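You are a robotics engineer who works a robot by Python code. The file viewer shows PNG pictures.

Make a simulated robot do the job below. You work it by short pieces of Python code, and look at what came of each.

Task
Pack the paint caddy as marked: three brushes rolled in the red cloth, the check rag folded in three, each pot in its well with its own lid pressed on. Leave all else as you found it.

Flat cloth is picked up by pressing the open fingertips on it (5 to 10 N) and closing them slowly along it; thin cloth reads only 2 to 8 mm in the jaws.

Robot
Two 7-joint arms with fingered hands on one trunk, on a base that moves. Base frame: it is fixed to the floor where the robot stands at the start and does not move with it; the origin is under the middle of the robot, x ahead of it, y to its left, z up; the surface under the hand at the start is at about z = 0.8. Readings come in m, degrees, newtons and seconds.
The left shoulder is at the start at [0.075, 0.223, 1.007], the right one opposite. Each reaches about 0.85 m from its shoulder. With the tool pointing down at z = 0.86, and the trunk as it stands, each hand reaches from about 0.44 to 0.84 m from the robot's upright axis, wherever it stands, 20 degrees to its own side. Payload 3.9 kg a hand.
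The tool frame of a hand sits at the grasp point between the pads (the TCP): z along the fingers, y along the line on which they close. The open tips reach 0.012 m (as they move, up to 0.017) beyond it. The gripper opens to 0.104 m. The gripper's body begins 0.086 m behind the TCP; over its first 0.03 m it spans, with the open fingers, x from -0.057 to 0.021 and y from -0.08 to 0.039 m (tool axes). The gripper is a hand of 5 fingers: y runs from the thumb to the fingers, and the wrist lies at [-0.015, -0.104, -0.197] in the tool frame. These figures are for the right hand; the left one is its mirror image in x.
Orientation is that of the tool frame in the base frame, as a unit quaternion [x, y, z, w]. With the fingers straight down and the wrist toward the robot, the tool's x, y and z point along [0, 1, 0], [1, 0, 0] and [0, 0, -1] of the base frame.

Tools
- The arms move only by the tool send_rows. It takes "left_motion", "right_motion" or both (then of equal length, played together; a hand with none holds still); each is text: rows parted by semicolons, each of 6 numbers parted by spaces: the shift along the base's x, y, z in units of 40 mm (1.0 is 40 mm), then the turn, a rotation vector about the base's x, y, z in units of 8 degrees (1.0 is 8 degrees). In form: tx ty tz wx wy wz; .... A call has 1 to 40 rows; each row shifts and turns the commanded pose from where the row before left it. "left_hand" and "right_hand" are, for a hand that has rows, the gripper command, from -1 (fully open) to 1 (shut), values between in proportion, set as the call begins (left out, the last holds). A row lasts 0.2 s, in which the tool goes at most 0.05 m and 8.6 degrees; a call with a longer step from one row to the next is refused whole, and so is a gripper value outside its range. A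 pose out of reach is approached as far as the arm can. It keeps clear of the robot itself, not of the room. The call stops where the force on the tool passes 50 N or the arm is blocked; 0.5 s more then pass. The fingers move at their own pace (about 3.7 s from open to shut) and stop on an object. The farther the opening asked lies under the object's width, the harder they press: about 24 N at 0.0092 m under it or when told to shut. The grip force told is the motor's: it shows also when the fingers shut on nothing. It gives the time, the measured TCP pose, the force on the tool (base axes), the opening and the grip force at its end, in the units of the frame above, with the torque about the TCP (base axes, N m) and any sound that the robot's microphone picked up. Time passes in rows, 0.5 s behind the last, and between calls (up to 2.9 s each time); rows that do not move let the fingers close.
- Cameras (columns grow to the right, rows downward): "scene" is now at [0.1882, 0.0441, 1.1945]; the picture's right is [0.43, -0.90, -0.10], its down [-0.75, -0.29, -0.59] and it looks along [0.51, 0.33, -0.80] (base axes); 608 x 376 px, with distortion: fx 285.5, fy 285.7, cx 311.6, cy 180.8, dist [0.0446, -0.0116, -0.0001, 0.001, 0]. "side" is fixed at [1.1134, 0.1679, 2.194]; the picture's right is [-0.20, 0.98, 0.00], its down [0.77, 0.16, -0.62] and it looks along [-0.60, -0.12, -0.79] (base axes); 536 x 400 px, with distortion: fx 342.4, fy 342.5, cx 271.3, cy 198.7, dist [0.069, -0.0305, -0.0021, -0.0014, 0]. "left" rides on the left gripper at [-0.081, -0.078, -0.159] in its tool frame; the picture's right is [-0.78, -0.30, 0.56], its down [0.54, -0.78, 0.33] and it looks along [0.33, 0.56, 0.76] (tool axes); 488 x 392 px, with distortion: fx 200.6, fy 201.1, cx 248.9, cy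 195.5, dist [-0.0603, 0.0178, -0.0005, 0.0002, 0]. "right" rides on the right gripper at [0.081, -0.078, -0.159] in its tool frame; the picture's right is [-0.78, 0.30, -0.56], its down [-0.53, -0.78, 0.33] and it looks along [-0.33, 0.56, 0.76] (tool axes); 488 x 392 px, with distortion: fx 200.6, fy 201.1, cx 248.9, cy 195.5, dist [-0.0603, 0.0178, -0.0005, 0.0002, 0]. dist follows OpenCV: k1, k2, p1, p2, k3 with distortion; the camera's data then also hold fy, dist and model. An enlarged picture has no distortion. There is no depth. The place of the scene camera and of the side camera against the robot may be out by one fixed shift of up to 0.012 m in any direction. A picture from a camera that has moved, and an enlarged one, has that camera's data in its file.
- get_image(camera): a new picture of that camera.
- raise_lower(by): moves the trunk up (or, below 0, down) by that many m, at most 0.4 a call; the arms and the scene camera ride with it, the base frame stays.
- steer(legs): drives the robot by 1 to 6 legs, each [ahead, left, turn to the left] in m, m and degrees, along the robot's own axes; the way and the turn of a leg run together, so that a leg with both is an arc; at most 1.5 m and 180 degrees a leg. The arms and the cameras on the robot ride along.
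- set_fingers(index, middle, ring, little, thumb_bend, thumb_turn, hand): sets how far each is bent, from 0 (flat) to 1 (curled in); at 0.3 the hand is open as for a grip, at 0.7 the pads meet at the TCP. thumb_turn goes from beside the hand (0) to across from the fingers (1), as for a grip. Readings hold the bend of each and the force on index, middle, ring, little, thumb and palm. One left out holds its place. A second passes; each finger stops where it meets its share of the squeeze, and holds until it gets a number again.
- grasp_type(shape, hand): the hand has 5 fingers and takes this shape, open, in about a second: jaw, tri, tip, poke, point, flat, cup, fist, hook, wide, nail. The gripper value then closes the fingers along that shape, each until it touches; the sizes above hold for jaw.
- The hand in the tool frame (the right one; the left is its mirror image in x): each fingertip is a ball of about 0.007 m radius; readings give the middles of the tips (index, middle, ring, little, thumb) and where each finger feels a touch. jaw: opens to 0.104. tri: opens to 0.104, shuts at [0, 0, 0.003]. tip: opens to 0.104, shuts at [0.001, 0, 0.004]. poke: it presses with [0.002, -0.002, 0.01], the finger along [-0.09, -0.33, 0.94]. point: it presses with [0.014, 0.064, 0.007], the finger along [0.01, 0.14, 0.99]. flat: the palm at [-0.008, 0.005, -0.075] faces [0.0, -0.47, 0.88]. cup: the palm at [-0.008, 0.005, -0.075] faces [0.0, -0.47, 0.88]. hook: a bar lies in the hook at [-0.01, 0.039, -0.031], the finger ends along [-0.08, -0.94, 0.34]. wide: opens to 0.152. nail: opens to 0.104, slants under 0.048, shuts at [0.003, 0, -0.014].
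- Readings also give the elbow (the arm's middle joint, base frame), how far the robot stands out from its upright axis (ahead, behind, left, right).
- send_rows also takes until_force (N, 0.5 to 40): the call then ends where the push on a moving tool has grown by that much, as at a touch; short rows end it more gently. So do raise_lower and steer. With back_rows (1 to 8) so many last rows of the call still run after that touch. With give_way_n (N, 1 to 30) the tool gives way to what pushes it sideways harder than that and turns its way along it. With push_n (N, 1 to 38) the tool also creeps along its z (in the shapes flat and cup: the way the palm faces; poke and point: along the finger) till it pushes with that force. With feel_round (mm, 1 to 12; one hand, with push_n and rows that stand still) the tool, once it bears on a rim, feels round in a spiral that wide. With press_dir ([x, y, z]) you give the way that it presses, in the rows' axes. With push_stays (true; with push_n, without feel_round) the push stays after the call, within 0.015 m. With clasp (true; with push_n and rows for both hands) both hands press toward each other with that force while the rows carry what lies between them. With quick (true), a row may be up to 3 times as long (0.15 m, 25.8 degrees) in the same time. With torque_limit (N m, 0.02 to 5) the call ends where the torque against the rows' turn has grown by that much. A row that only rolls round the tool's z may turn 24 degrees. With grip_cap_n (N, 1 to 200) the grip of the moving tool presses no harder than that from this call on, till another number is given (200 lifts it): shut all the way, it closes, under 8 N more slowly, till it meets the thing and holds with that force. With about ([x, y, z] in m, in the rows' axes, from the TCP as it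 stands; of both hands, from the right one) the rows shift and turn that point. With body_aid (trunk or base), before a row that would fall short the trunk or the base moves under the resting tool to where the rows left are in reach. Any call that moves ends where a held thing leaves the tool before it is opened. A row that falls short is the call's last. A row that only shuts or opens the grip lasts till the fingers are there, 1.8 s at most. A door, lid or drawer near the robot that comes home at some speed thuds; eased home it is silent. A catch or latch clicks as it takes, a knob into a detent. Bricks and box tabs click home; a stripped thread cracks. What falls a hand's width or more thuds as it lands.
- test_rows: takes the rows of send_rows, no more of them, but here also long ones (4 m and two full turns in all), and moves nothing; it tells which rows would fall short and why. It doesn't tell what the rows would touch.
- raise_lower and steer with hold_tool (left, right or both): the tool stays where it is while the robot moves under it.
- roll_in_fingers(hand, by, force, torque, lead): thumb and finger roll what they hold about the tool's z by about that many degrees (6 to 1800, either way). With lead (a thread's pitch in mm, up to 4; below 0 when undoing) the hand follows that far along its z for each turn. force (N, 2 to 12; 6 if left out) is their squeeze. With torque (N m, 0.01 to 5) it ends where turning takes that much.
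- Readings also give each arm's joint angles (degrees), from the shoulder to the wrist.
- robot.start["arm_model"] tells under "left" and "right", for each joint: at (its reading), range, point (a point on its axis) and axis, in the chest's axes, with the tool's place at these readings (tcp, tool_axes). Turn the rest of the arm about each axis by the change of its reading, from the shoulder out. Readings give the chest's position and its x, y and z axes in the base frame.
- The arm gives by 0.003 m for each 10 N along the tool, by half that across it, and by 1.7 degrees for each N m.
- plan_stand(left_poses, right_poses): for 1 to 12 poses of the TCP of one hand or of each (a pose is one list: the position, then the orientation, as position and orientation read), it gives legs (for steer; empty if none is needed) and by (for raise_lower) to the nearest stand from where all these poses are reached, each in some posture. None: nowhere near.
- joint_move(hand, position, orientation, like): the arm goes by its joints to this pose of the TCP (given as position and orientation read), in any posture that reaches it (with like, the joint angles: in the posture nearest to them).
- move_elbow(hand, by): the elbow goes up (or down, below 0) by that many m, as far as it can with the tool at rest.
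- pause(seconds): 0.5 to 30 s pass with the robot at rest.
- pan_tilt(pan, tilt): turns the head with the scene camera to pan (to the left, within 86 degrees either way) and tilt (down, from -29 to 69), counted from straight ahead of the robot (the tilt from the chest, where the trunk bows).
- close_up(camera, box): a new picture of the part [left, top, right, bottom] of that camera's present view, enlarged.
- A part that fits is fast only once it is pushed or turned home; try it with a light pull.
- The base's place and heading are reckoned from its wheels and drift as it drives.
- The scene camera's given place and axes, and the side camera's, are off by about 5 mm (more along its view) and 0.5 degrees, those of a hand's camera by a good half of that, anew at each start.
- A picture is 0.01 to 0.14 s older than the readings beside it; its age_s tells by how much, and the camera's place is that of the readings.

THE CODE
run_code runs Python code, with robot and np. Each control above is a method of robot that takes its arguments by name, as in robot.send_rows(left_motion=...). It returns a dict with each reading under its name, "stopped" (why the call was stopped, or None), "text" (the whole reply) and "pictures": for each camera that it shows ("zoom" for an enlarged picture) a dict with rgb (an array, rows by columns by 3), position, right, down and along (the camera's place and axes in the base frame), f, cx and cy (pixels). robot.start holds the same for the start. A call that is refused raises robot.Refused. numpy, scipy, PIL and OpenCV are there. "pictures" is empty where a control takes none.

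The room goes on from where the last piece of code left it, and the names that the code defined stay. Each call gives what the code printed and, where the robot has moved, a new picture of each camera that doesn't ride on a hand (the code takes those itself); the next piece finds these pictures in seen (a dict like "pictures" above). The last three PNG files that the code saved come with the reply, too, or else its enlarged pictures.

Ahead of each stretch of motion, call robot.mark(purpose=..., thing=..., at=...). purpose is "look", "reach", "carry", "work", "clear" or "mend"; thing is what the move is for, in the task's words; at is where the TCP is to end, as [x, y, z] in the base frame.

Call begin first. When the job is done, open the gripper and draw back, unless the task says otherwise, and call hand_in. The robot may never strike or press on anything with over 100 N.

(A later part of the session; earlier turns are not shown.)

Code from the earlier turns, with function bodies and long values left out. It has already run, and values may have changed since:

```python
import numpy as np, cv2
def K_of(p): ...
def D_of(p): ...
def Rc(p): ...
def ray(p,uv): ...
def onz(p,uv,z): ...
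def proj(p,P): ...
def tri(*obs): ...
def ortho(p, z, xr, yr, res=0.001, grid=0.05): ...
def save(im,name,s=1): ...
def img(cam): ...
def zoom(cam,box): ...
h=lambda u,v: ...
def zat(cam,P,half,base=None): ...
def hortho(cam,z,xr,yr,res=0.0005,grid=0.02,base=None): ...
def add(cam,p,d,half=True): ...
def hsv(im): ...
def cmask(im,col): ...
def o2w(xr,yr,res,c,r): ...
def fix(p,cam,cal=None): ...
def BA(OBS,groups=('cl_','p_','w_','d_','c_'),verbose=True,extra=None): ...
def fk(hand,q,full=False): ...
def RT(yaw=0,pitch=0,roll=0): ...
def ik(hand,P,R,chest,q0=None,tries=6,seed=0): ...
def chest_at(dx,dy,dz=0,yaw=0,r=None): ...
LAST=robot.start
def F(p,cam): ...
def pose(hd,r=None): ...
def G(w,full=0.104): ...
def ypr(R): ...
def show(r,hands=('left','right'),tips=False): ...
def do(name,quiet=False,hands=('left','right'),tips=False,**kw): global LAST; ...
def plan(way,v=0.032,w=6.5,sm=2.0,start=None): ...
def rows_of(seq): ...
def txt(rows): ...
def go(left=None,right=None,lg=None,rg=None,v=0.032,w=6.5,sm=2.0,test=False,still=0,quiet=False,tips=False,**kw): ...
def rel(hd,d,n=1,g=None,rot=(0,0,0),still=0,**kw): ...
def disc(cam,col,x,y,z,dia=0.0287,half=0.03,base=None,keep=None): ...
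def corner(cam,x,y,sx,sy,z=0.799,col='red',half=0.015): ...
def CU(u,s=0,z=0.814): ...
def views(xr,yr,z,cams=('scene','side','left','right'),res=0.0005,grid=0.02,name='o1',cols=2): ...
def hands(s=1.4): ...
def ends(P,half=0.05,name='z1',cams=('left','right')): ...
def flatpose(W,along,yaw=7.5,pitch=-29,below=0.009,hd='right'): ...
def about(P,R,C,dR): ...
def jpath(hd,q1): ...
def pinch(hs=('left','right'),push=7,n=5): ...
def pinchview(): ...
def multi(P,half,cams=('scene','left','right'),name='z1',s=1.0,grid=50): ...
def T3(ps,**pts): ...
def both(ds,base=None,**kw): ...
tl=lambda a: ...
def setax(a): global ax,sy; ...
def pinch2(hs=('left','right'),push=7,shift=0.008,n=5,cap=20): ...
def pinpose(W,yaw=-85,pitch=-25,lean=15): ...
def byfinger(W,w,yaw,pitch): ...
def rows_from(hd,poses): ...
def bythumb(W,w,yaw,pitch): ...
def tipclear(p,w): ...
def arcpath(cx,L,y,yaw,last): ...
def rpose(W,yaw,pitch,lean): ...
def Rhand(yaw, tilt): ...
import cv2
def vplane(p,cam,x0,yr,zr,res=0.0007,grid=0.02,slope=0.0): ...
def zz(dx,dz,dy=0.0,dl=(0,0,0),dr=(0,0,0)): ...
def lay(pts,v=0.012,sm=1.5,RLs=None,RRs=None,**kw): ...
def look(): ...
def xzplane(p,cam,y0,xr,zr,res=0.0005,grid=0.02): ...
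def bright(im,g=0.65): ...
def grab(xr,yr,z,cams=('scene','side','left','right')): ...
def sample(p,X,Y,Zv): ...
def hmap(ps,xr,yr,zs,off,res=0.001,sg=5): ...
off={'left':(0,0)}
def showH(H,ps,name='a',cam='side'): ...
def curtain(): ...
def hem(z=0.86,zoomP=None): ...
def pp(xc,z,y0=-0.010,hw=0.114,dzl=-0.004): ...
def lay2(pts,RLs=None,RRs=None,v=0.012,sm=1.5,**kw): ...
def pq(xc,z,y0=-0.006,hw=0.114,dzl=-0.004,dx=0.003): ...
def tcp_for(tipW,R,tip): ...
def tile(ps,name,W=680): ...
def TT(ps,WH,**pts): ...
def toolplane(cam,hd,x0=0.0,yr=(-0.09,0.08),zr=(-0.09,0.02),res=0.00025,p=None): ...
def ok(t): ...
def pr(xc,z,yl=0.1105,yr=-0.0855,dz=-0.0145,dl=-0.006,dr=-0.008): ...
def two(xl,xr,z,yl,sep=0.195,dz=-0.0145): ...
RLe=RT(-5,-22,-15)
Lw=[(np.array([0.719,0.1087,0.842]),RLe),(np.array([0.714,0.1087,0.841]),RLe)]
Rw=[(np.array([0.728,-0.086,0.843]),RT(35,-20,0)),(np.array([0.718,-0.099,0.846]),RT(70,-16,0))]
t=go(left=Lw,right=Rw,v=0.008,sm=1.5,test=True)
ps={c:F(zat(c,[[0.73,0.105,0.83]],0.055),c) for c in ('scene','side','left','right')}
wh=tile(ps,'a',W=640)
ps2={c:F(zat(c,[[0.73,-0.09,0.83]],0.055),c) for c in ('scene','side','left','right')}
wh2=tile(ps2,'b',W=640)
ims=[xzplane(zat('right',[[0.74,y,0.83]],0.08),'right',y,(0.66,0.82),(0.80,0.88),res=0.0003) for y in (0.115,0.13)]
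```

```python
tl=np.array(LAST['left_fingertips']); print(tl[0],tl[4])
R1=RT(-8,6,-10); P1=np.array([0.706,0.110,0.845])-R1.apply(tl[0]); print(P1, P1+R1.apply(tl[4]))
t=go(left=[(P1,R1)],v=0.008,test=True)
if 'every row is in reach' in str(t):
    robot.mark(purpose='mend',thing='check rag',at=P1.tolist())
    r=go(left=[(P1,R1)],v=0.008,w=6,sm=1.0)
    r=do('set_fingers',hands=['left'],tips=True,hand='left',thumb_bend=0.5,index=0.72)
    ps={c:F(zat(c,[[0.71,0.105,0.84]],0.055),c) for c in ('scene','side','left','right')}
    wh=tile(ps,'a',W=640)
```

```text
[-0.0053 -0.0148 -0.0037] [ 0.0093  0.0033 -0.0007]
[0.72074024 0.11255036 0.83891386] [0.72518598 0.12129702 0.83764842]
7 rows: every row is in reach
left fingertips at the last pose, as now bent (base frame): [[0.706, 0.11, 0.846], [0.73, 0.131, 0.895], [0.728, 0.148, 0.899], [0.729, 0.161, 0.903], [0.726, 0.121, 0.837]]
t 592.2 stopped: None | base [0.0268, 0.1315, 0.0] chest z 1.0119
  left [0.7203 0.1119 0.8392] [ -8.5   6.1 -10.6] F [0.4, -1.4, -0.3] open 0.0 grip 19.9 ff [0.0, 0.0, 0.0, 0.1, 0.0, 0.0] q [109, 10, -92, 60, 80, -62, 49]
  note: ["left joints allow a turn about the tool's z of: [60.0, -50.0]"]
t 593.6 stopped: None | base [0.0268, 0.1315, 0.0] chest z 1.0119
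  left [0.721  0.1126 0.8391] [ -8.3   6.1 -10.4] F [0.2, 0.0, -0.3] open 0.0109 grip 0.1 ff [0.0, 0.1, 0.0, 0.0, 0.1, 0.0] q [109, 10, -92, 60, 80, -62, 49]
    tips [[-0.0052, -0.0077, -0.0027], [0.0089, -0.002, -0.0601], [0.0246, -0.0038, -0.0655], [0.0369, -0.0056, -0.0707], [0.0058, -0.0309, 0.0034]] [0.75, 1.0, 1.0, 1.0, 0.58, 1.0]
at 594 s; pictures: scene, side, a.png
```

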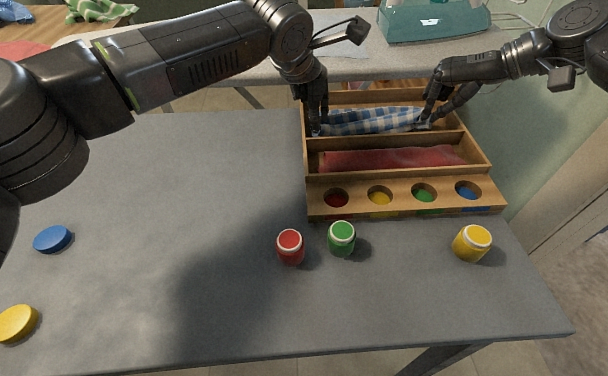

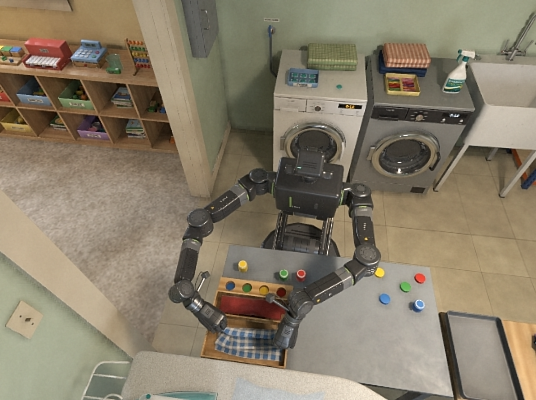

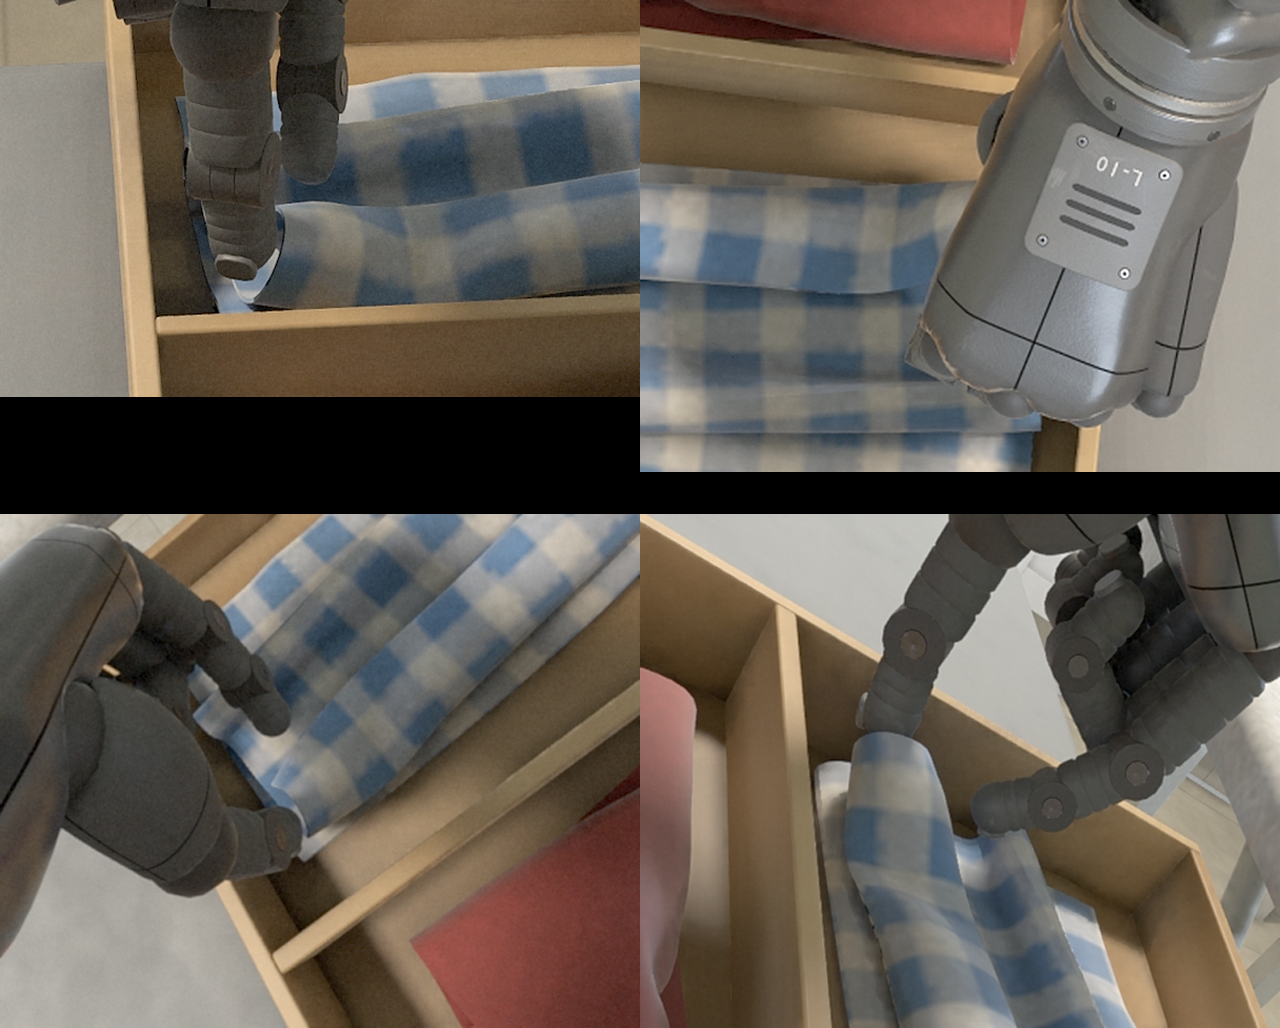

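```python
r=do('pause',seconds=0.5,hands=['left'],tips=True) if False else LAST
ps={c:F(zat(c,[[0.68,0.14,0.83],[0.81,-0.12,0.83],[0.68,-0.12,0.83],[0.81,0.14,0.83]],0.01),c) for c in ('scene','side','left','right')}
wh=tile(ps,'a'); views((0.66,0.84),(-0.14,0.16),0.830,cams=('side','left'),cols=1,res=0.0003)
```

```text
at 594 s; pictures: a.png, o1.png
```

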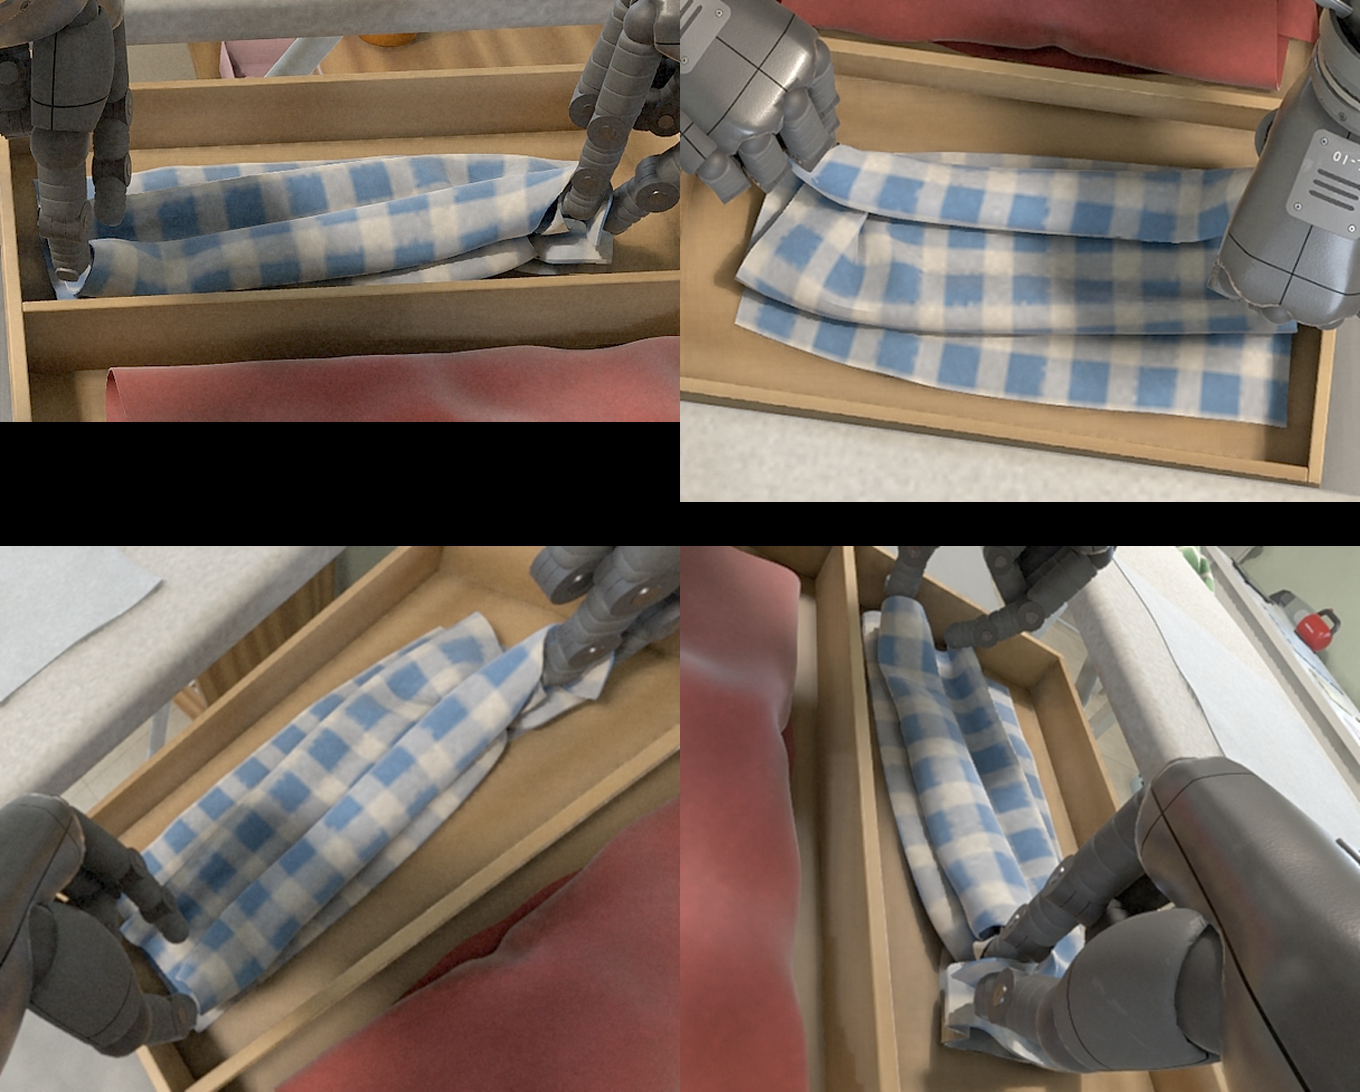

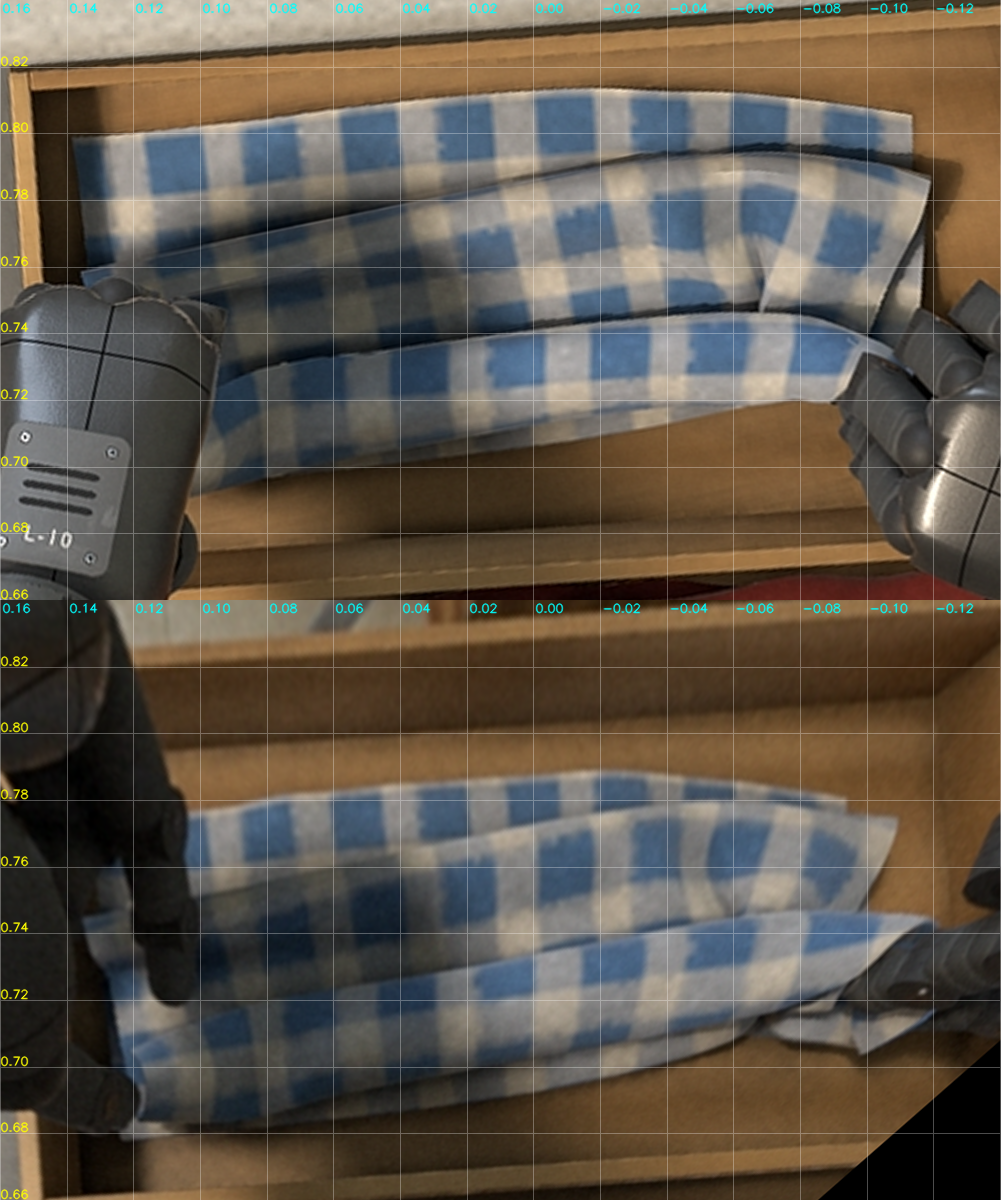

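```python
sp=robot.start['pictures']; print(sp.keys())
save(np.hstack([cv2.resize(sp['scene']['rgb'],None,fx=1.2,fy=1.2)[:450], np.zeros((450,4,3),np.uint8), cv2.resize(sp['side']['rgb'],None,fx=1.125,fy=1.125)[:450]]),'a')
ims=[ortho(F(sp[c],c),0.802,(0.30,0.80),(0.10,0.70),0.0008,0.04) for c in ('scene','side')]
save(np.hstack(ims),'o1')
```

```text
dict_keys(['scene', 'right', 'left', 'side'])
at 594 s; pictures: a.png, o1.png
```

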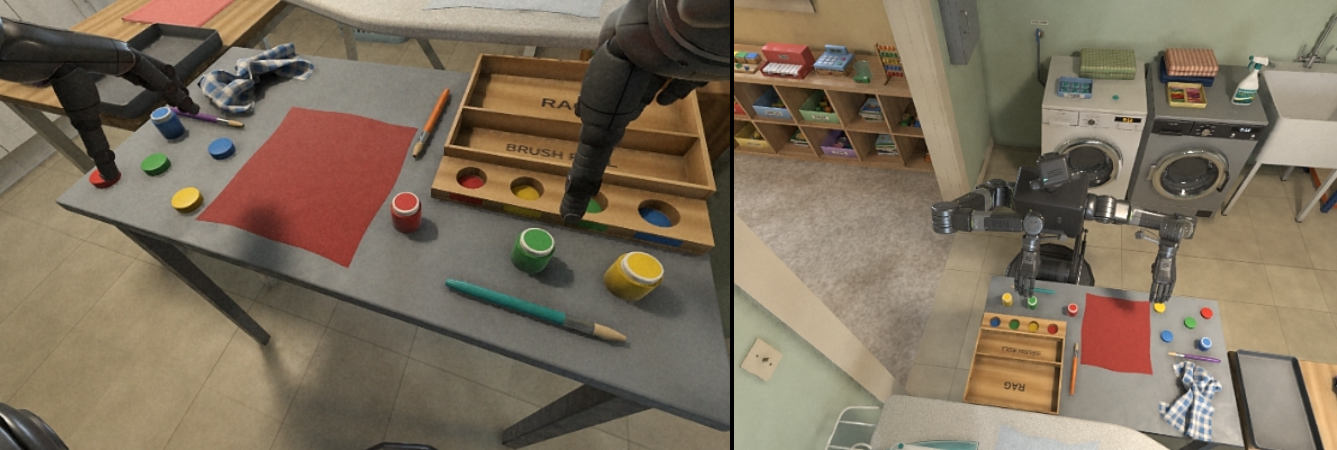

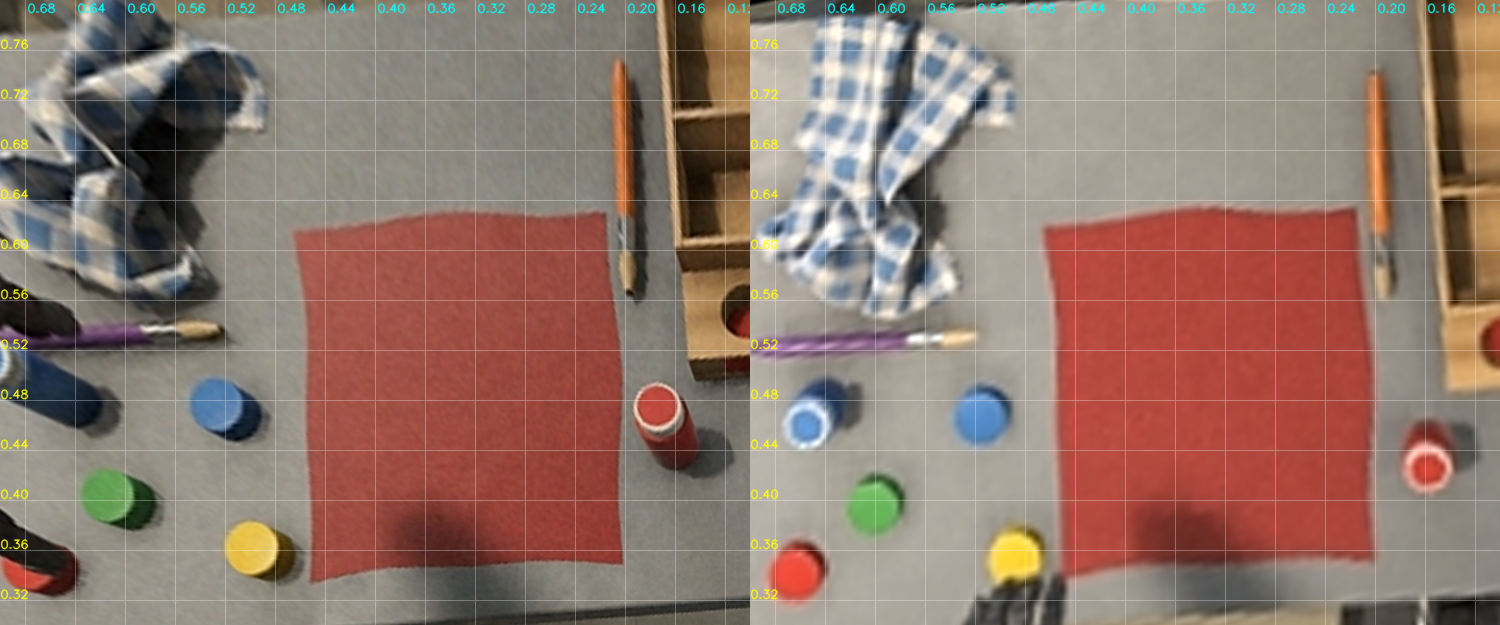

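```python
ps={c:F(zat(c,[[0.72,0.085,0.835]],0.05),c) for c in ('scene','side','left','right')}
wh=tile(ps,'a',W=660)
for hd in ('left',):
    P,R=pose(hd); print(hd,np.round(P+R.apply(LAST[hd+'_fingertips']),4).tolist(), LAST[hd+'_bend'])
g=grab((0.66,0.83),(-0.13,0.15),0.825)
zs=np.arange(0.803,0.86,0.001)
X,Y,H,S=hmap({k:g[k] for k in ('side','left','scene')},(0.66,0.83),(-0.13,0.15),zs,off,sg=4); showH(H,g,'b')
```

```text
left [[0.7131, 0.1091, 0.8435], [0.7279, 0.1314, 0.8965], [0.7288, 0.1478, 0.8992], [0.7292, 0.161, 0.9022], [0.6909, 0.1221, 0.838]] [0.75, 1.0, 1.0, 1.0, 0.58, 1.0]
at 594 s; pictures: a.png, b.png
```

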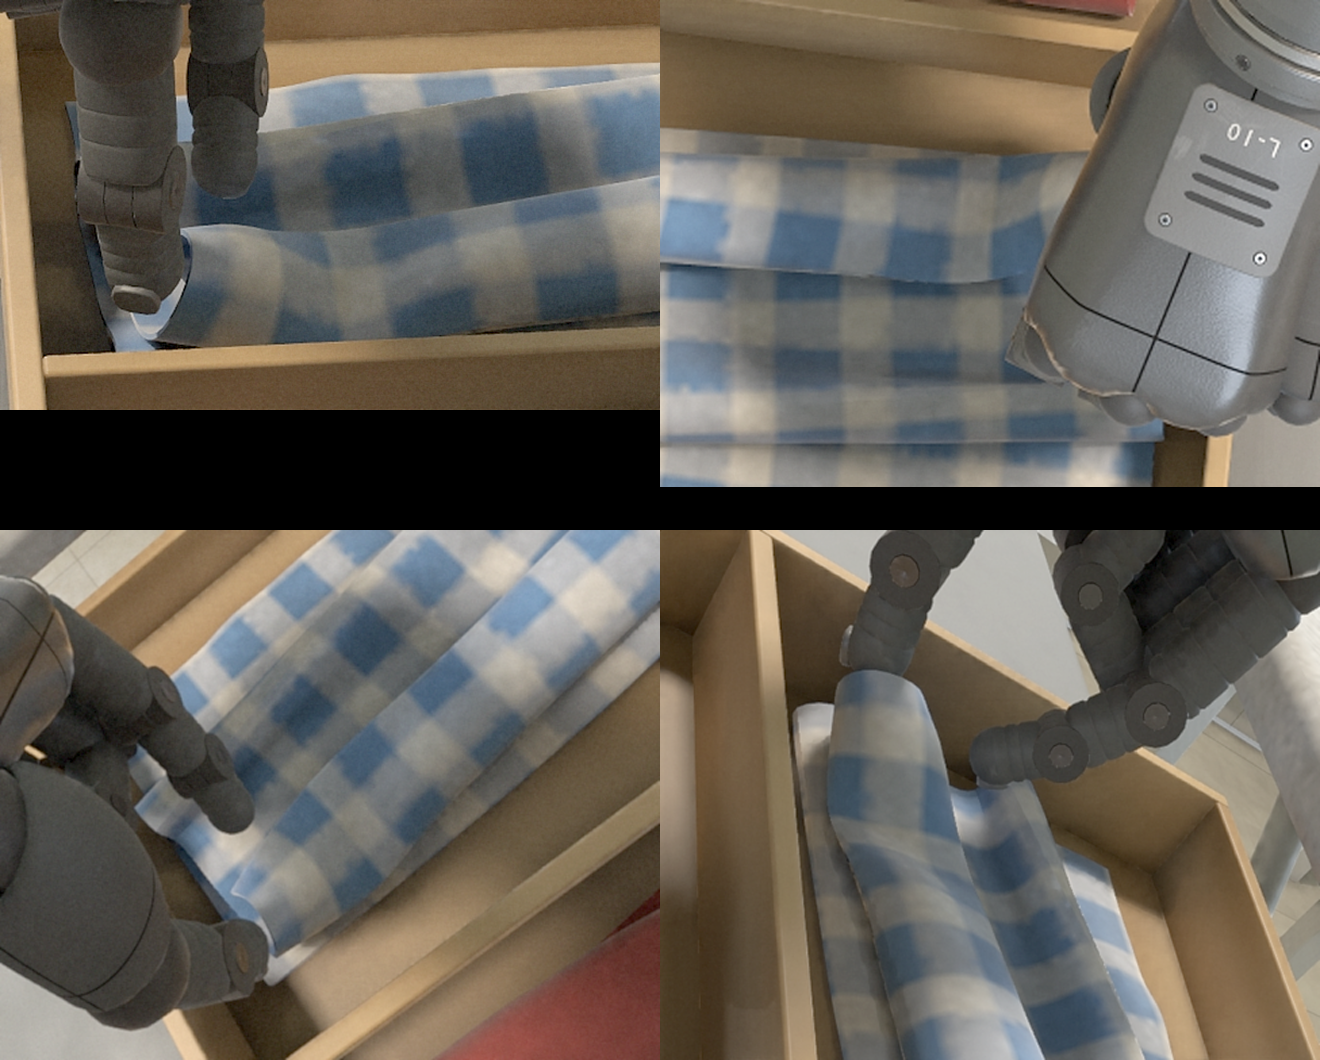

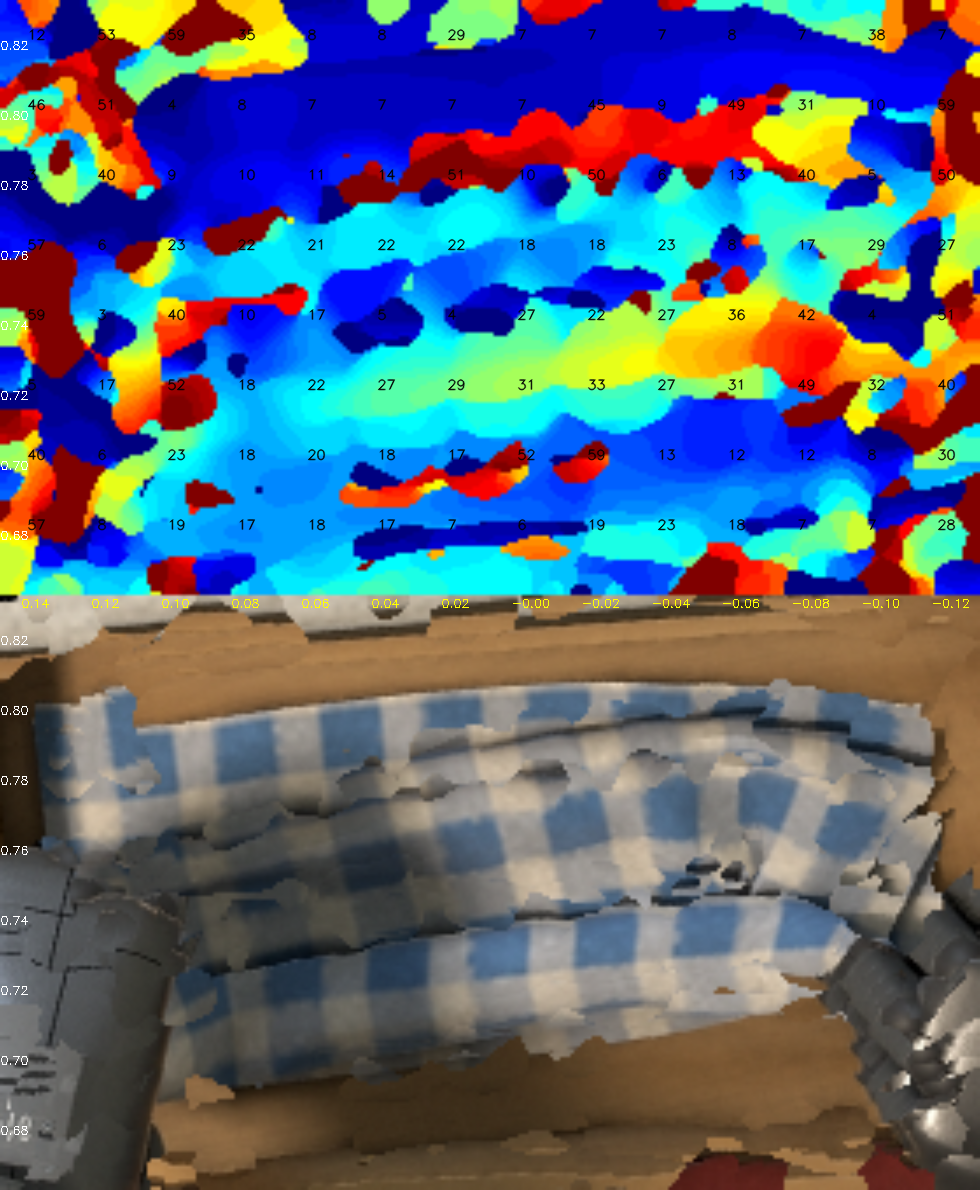

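```python
ps={c:F(zat(c,[[0.705,0.108,0.832]],0.028),c) for c in ('scene','left','right')}
def grid3(p,W=680):
    return cv2.resize(bright(p['rgb']),(W,int(W*p['rgb'].shape[0]/p['rgb'].shape[1])),interpolation=cv2.INTER_CUBIC)
wh=tile(ps,'a',W=660)
ims=[xzplane(zat('right',[[0.71,y,0.83]],0.06),'right',y,(0.66,0.78),(0.80,0.87),res=0.0002,grid=0.01) for y in (0.115,)]
save(np.vstack(ims),'b')
```

```text
at 594 s; pictures: a.png, b.png
```

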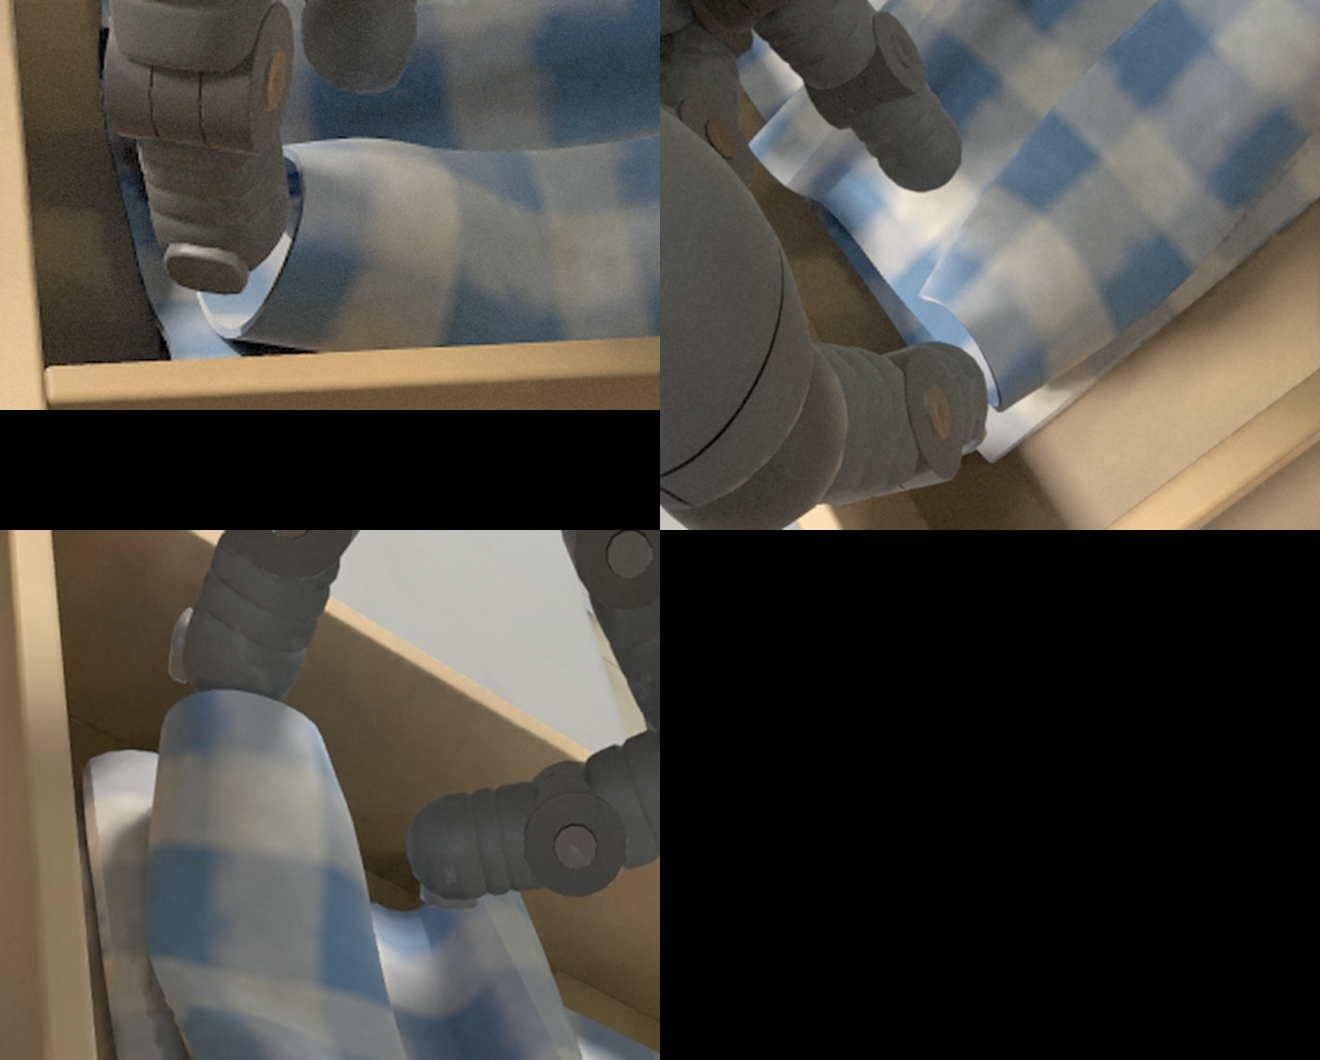

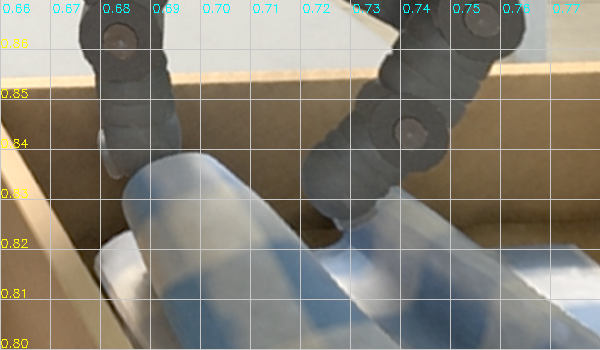

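```python
TT(ps,wh,corner=[(286,147),(920,296),(318,728)],tipI=[(360,48),(921,152),(455,845)],e2=[(452,149),(985,190),(362,850)],loopend=[(235,337),(998,407)])
print(ps['left']['age_s'] if 'age_s' in ps['left'] else ps['left'].keys())
z=robot.get_image(camera='right'); print([ (k,z[k]) for k in z if k.startswith('left_fingertips') or k.startswith('left_bend')]); print(z['text'][:600])
```

```text
corner (array([0.7025, 0.1179, 0.8364]), [0.002, 0.0009, 0.0014])
tipI (array([0.7227, 0.1075, 0.8359]), [0.0021, 0.0005, 0.0025])
e2 (array([0.7104, 0.0998, 0.8321]), [0.0046, 0.0029, 0.0021])
loopend (array([0.686 , 0.1218, 0.8188]), [0.001, 0.001])
0.094
[]
taken
at 594 s; pictures: none, as the robot has not moved
```

```python
r=do('pause',seconds=0.5,hands=['left','right'],tips=True)
for hd in ('left','right'):
    P,R=pose(hd); print(hd,np.round(P+R.apply(LAST[hd+'_fingertips']),4).tolist(), LAST[hd+'_bend'],LAST[hd+'_shape'])
```

```text
t 595.0 stopped: None | base [0.0268, 0.1315, 0.0] chest z 1.0119
  left [0.721  0.1123 0.839 ] [ -8.3   6.1 -10.4] F [0.0, 0.2, -0.2] open 0.0221 grip 0.0 ff [0.0, 0.1, 0.0, 0.1, 0.1, 0.0] q [109, 10, -92, 60, 80, -62, 49]
    tips [[-0.006, 0.0021, 0.0024], [0.0089, -0.002, -0.0601], [0.0246, -0.0038, -0.0655], [0.0369, -0.0056, -0.0707], [0.0068, -0.0335, 0.0034]] [0.72, 1.0, 1.0, 1.0, 0.55, 1.0]
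  right [ 0.7177 -0.0995  0.8458] [ 69.5 -15.8   0. ] F [-0.3, 0.1, 0.0] open 0.0 grip 19.8 ff [0.1, 0.0, 0.0, 0.1, 0.0, 0.0] q [102, 39, -85, 49, 134, -68, -68]
    tips [[0.0021, 0.005, 0.0041], [-0.0087, -0.003, -0.0573], [-0.0251, -0.004, -0.0662], [-0.0368, -0.0059, -0.0706], [0.0, -0.0085, 0.0048]] [0.68, 1.0, 1.0, 1.0, 0.7, 1.0]
left [[0.722, 0.1058, 0.8375], [0.7279, 0.1311, 0.8964], [0.7288, 0.1475, 0.8991], [0.7292, 0.1607, 0.9021], [0.6884, 0.1232, 0.838]] [0.72, 1.0, 1.0, 1.0, 0.55, 1.0] fingers
right [[0.7178, -0.0932, 0.8432], [0.7194, -0.1198, 0.9001], [0.7336, -0.1287, 0.9084], [0.7435, -0.1357, 0.9121], [0.7153, -0.1059, 0.8389]] [0.68, 1.0, 1.0, 1.0, 0.7, 1.0] tip
at 595 s; pictures: scene, side
```

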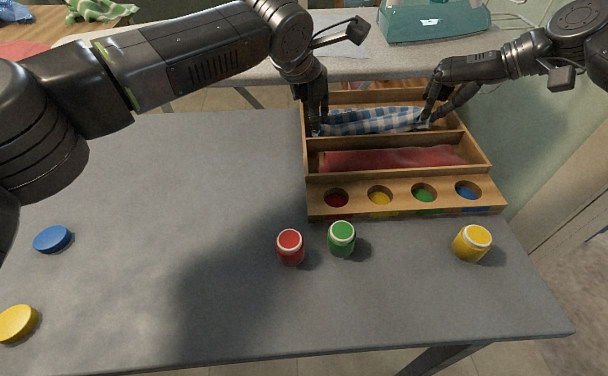

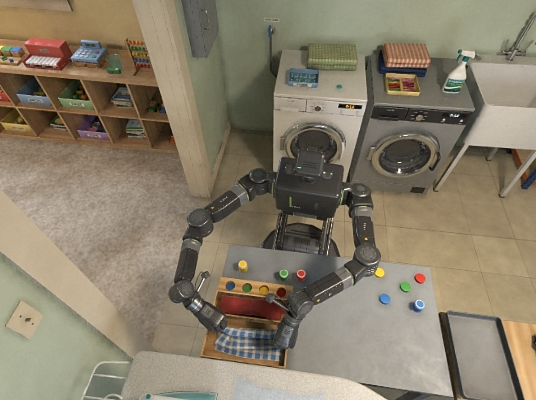

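```python
R2=RT(-5,18,-3)
Lw=[(np.array([0.716,0.113,0.850]),RT(-7,12,-7)),(np.array([0.703,0.109,0.849]),R2)]
t=go(left=Lw,v=0.008,test=True)
if 'every row is in reach' in str(t):
    robot.mark(purpose='mend',thing='check rag',at=[0.703,0.109,0.849])
    r=go(left=Lw,v=0.007,w=5,sm=1.0,lg=G(0.028),still=2,tips=True)
    P,R=pose('left'); print(np.round(P+R.apply(LAST['left_fingertips']),4).tolist(), LAST['left_shape'])
    ps={c:F(zat(c,[[0.705,0.108,0.835]],0.04),c) for c in ('scene','left','right')}
    wh=tile(ps,'a',W=660)
```

```text
6 rows: every row is in reach
left fingertips at the last pose, as now bent (base frame): [[0.704, 0.103, 0.847], [0.72, 0.12, 0.905], [0.721, 0.136, 0.911], [0.722, 0.148, 0.917], [0.671, 0.119, 0.856]]
t 596.4 stopped: None | base [0.0268, 0.1315, 0.0] chest z 1.0119
  left [0.7024 0.109  0.849 ] [-5.2 18.2 -3. ] F [0.3, 0.0, -0.1] open 0.0305 grip 0.0 ff [0.0, 0.0, 0.1, 0.1, 0.0, 0.0] q [111, 0, -92, 43, 86, -78, 40]
    tips [[0.0002, 0.0209, 0.0043], [0.0097, -0.0031, -0.0473], [0.0248, -0.0071, -0.0556], [0.0359, -0.0083, -0.0616], [0.0001, -0.0225, 0.0026]] [0.59, 0.93, 0.95, 0.96, 0.59, 1.0]
  note: ["left joints allow a turn about the tool's z of: [50.0, -30.0]"]
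[[0.7208, 0.1073, 0.8384], [0.7151, 0.1201, 0.8944], [0.715, 0.1357, 0.9027], [0.7166, 0.147, 0.9082], [0.6803, 0.111, 0.8536]] tip
at 596 s; pictures: scene, side, a.png
```

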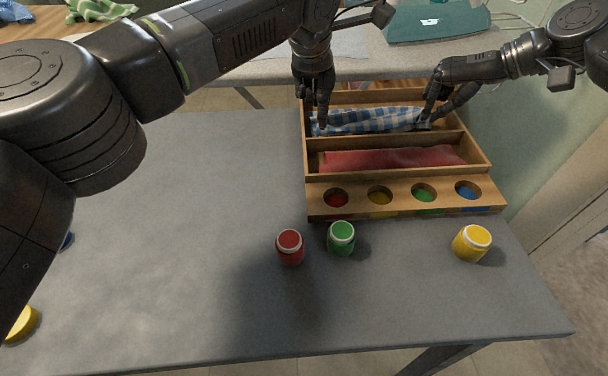

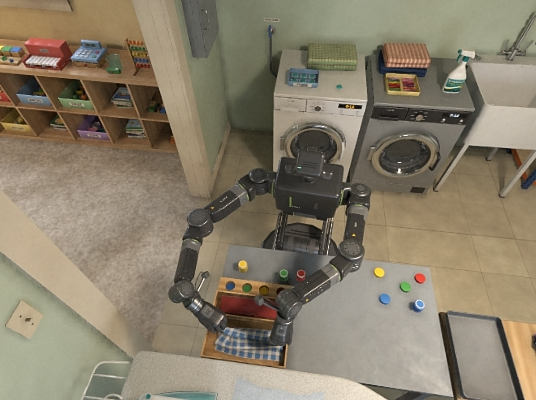

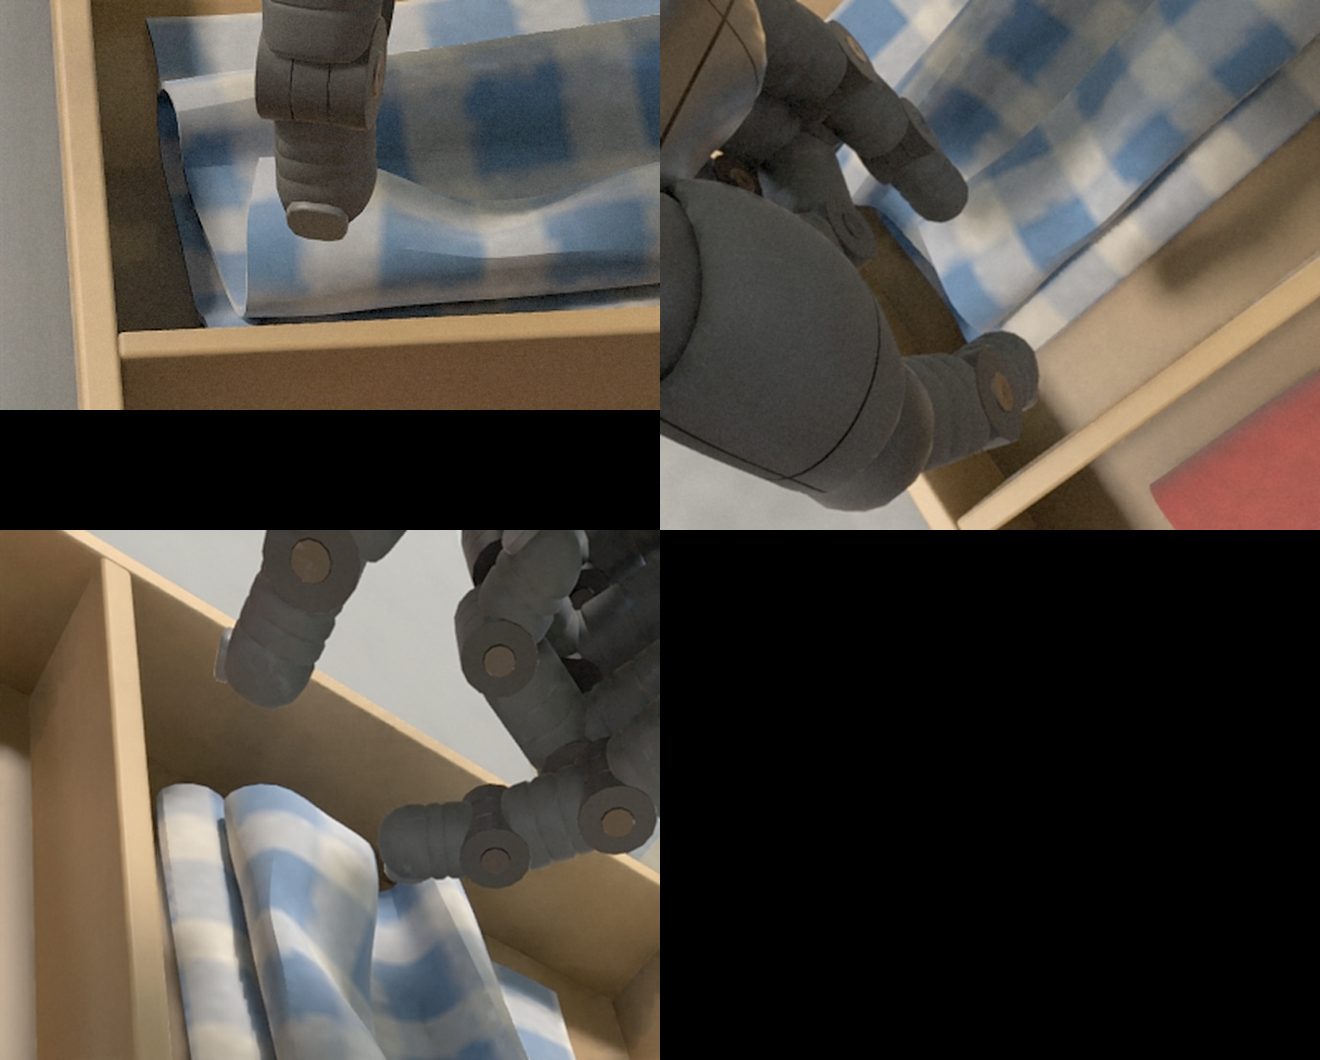

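```python
TT(ps,wh,corner=[(260,157),(372,850)],loop=[(247,320),(226,800)],e=[(385,170),(965,175)],e2=[(490,205),(1040,128)])
ims=[xzplane(zat('right',[[0.71,y,0.83]],0.06),'right',y,(0.66,0.78),(0.80,0.87),res=0.0002,grid=0.01) for y in (0.122,)]
save(np.vstack(ims),'b')
ps={c:F(zat(c,[[0.68,0.14,0.83],[0.81,-0.12,0.83],[0.68,-0.12,0.83],[0.81,0.14,0.83]],0.01),c) for c in ('scene','side','left','right')}
wh=tile(ps,'a')
g=grab((0.66,0.83),(-0.13,0.15),0.825)
X,Y,H,S=hmap({k:g[k] for k in ('side','left','scene')},(0.66,0.83),(-0.13,0.15),zs,off,sg=4); showH(H,g,'c',cam='left')
```

```text
corner (array([0.7225, 0.1217, 0.8245]), [0.0014, 0.0014])
loop (array([0.6919, 0.1245, 0.8157]), [0.0026, 0.0026])
e (array([0.7236, 0.1026, 0.8209]), [0.003, 0.003])
e2 (array([0.7246, 0.0833, 0.8118]), [0.0021, 0.0021])
at 596 s; pictures: b.png, a.png, c.png
```

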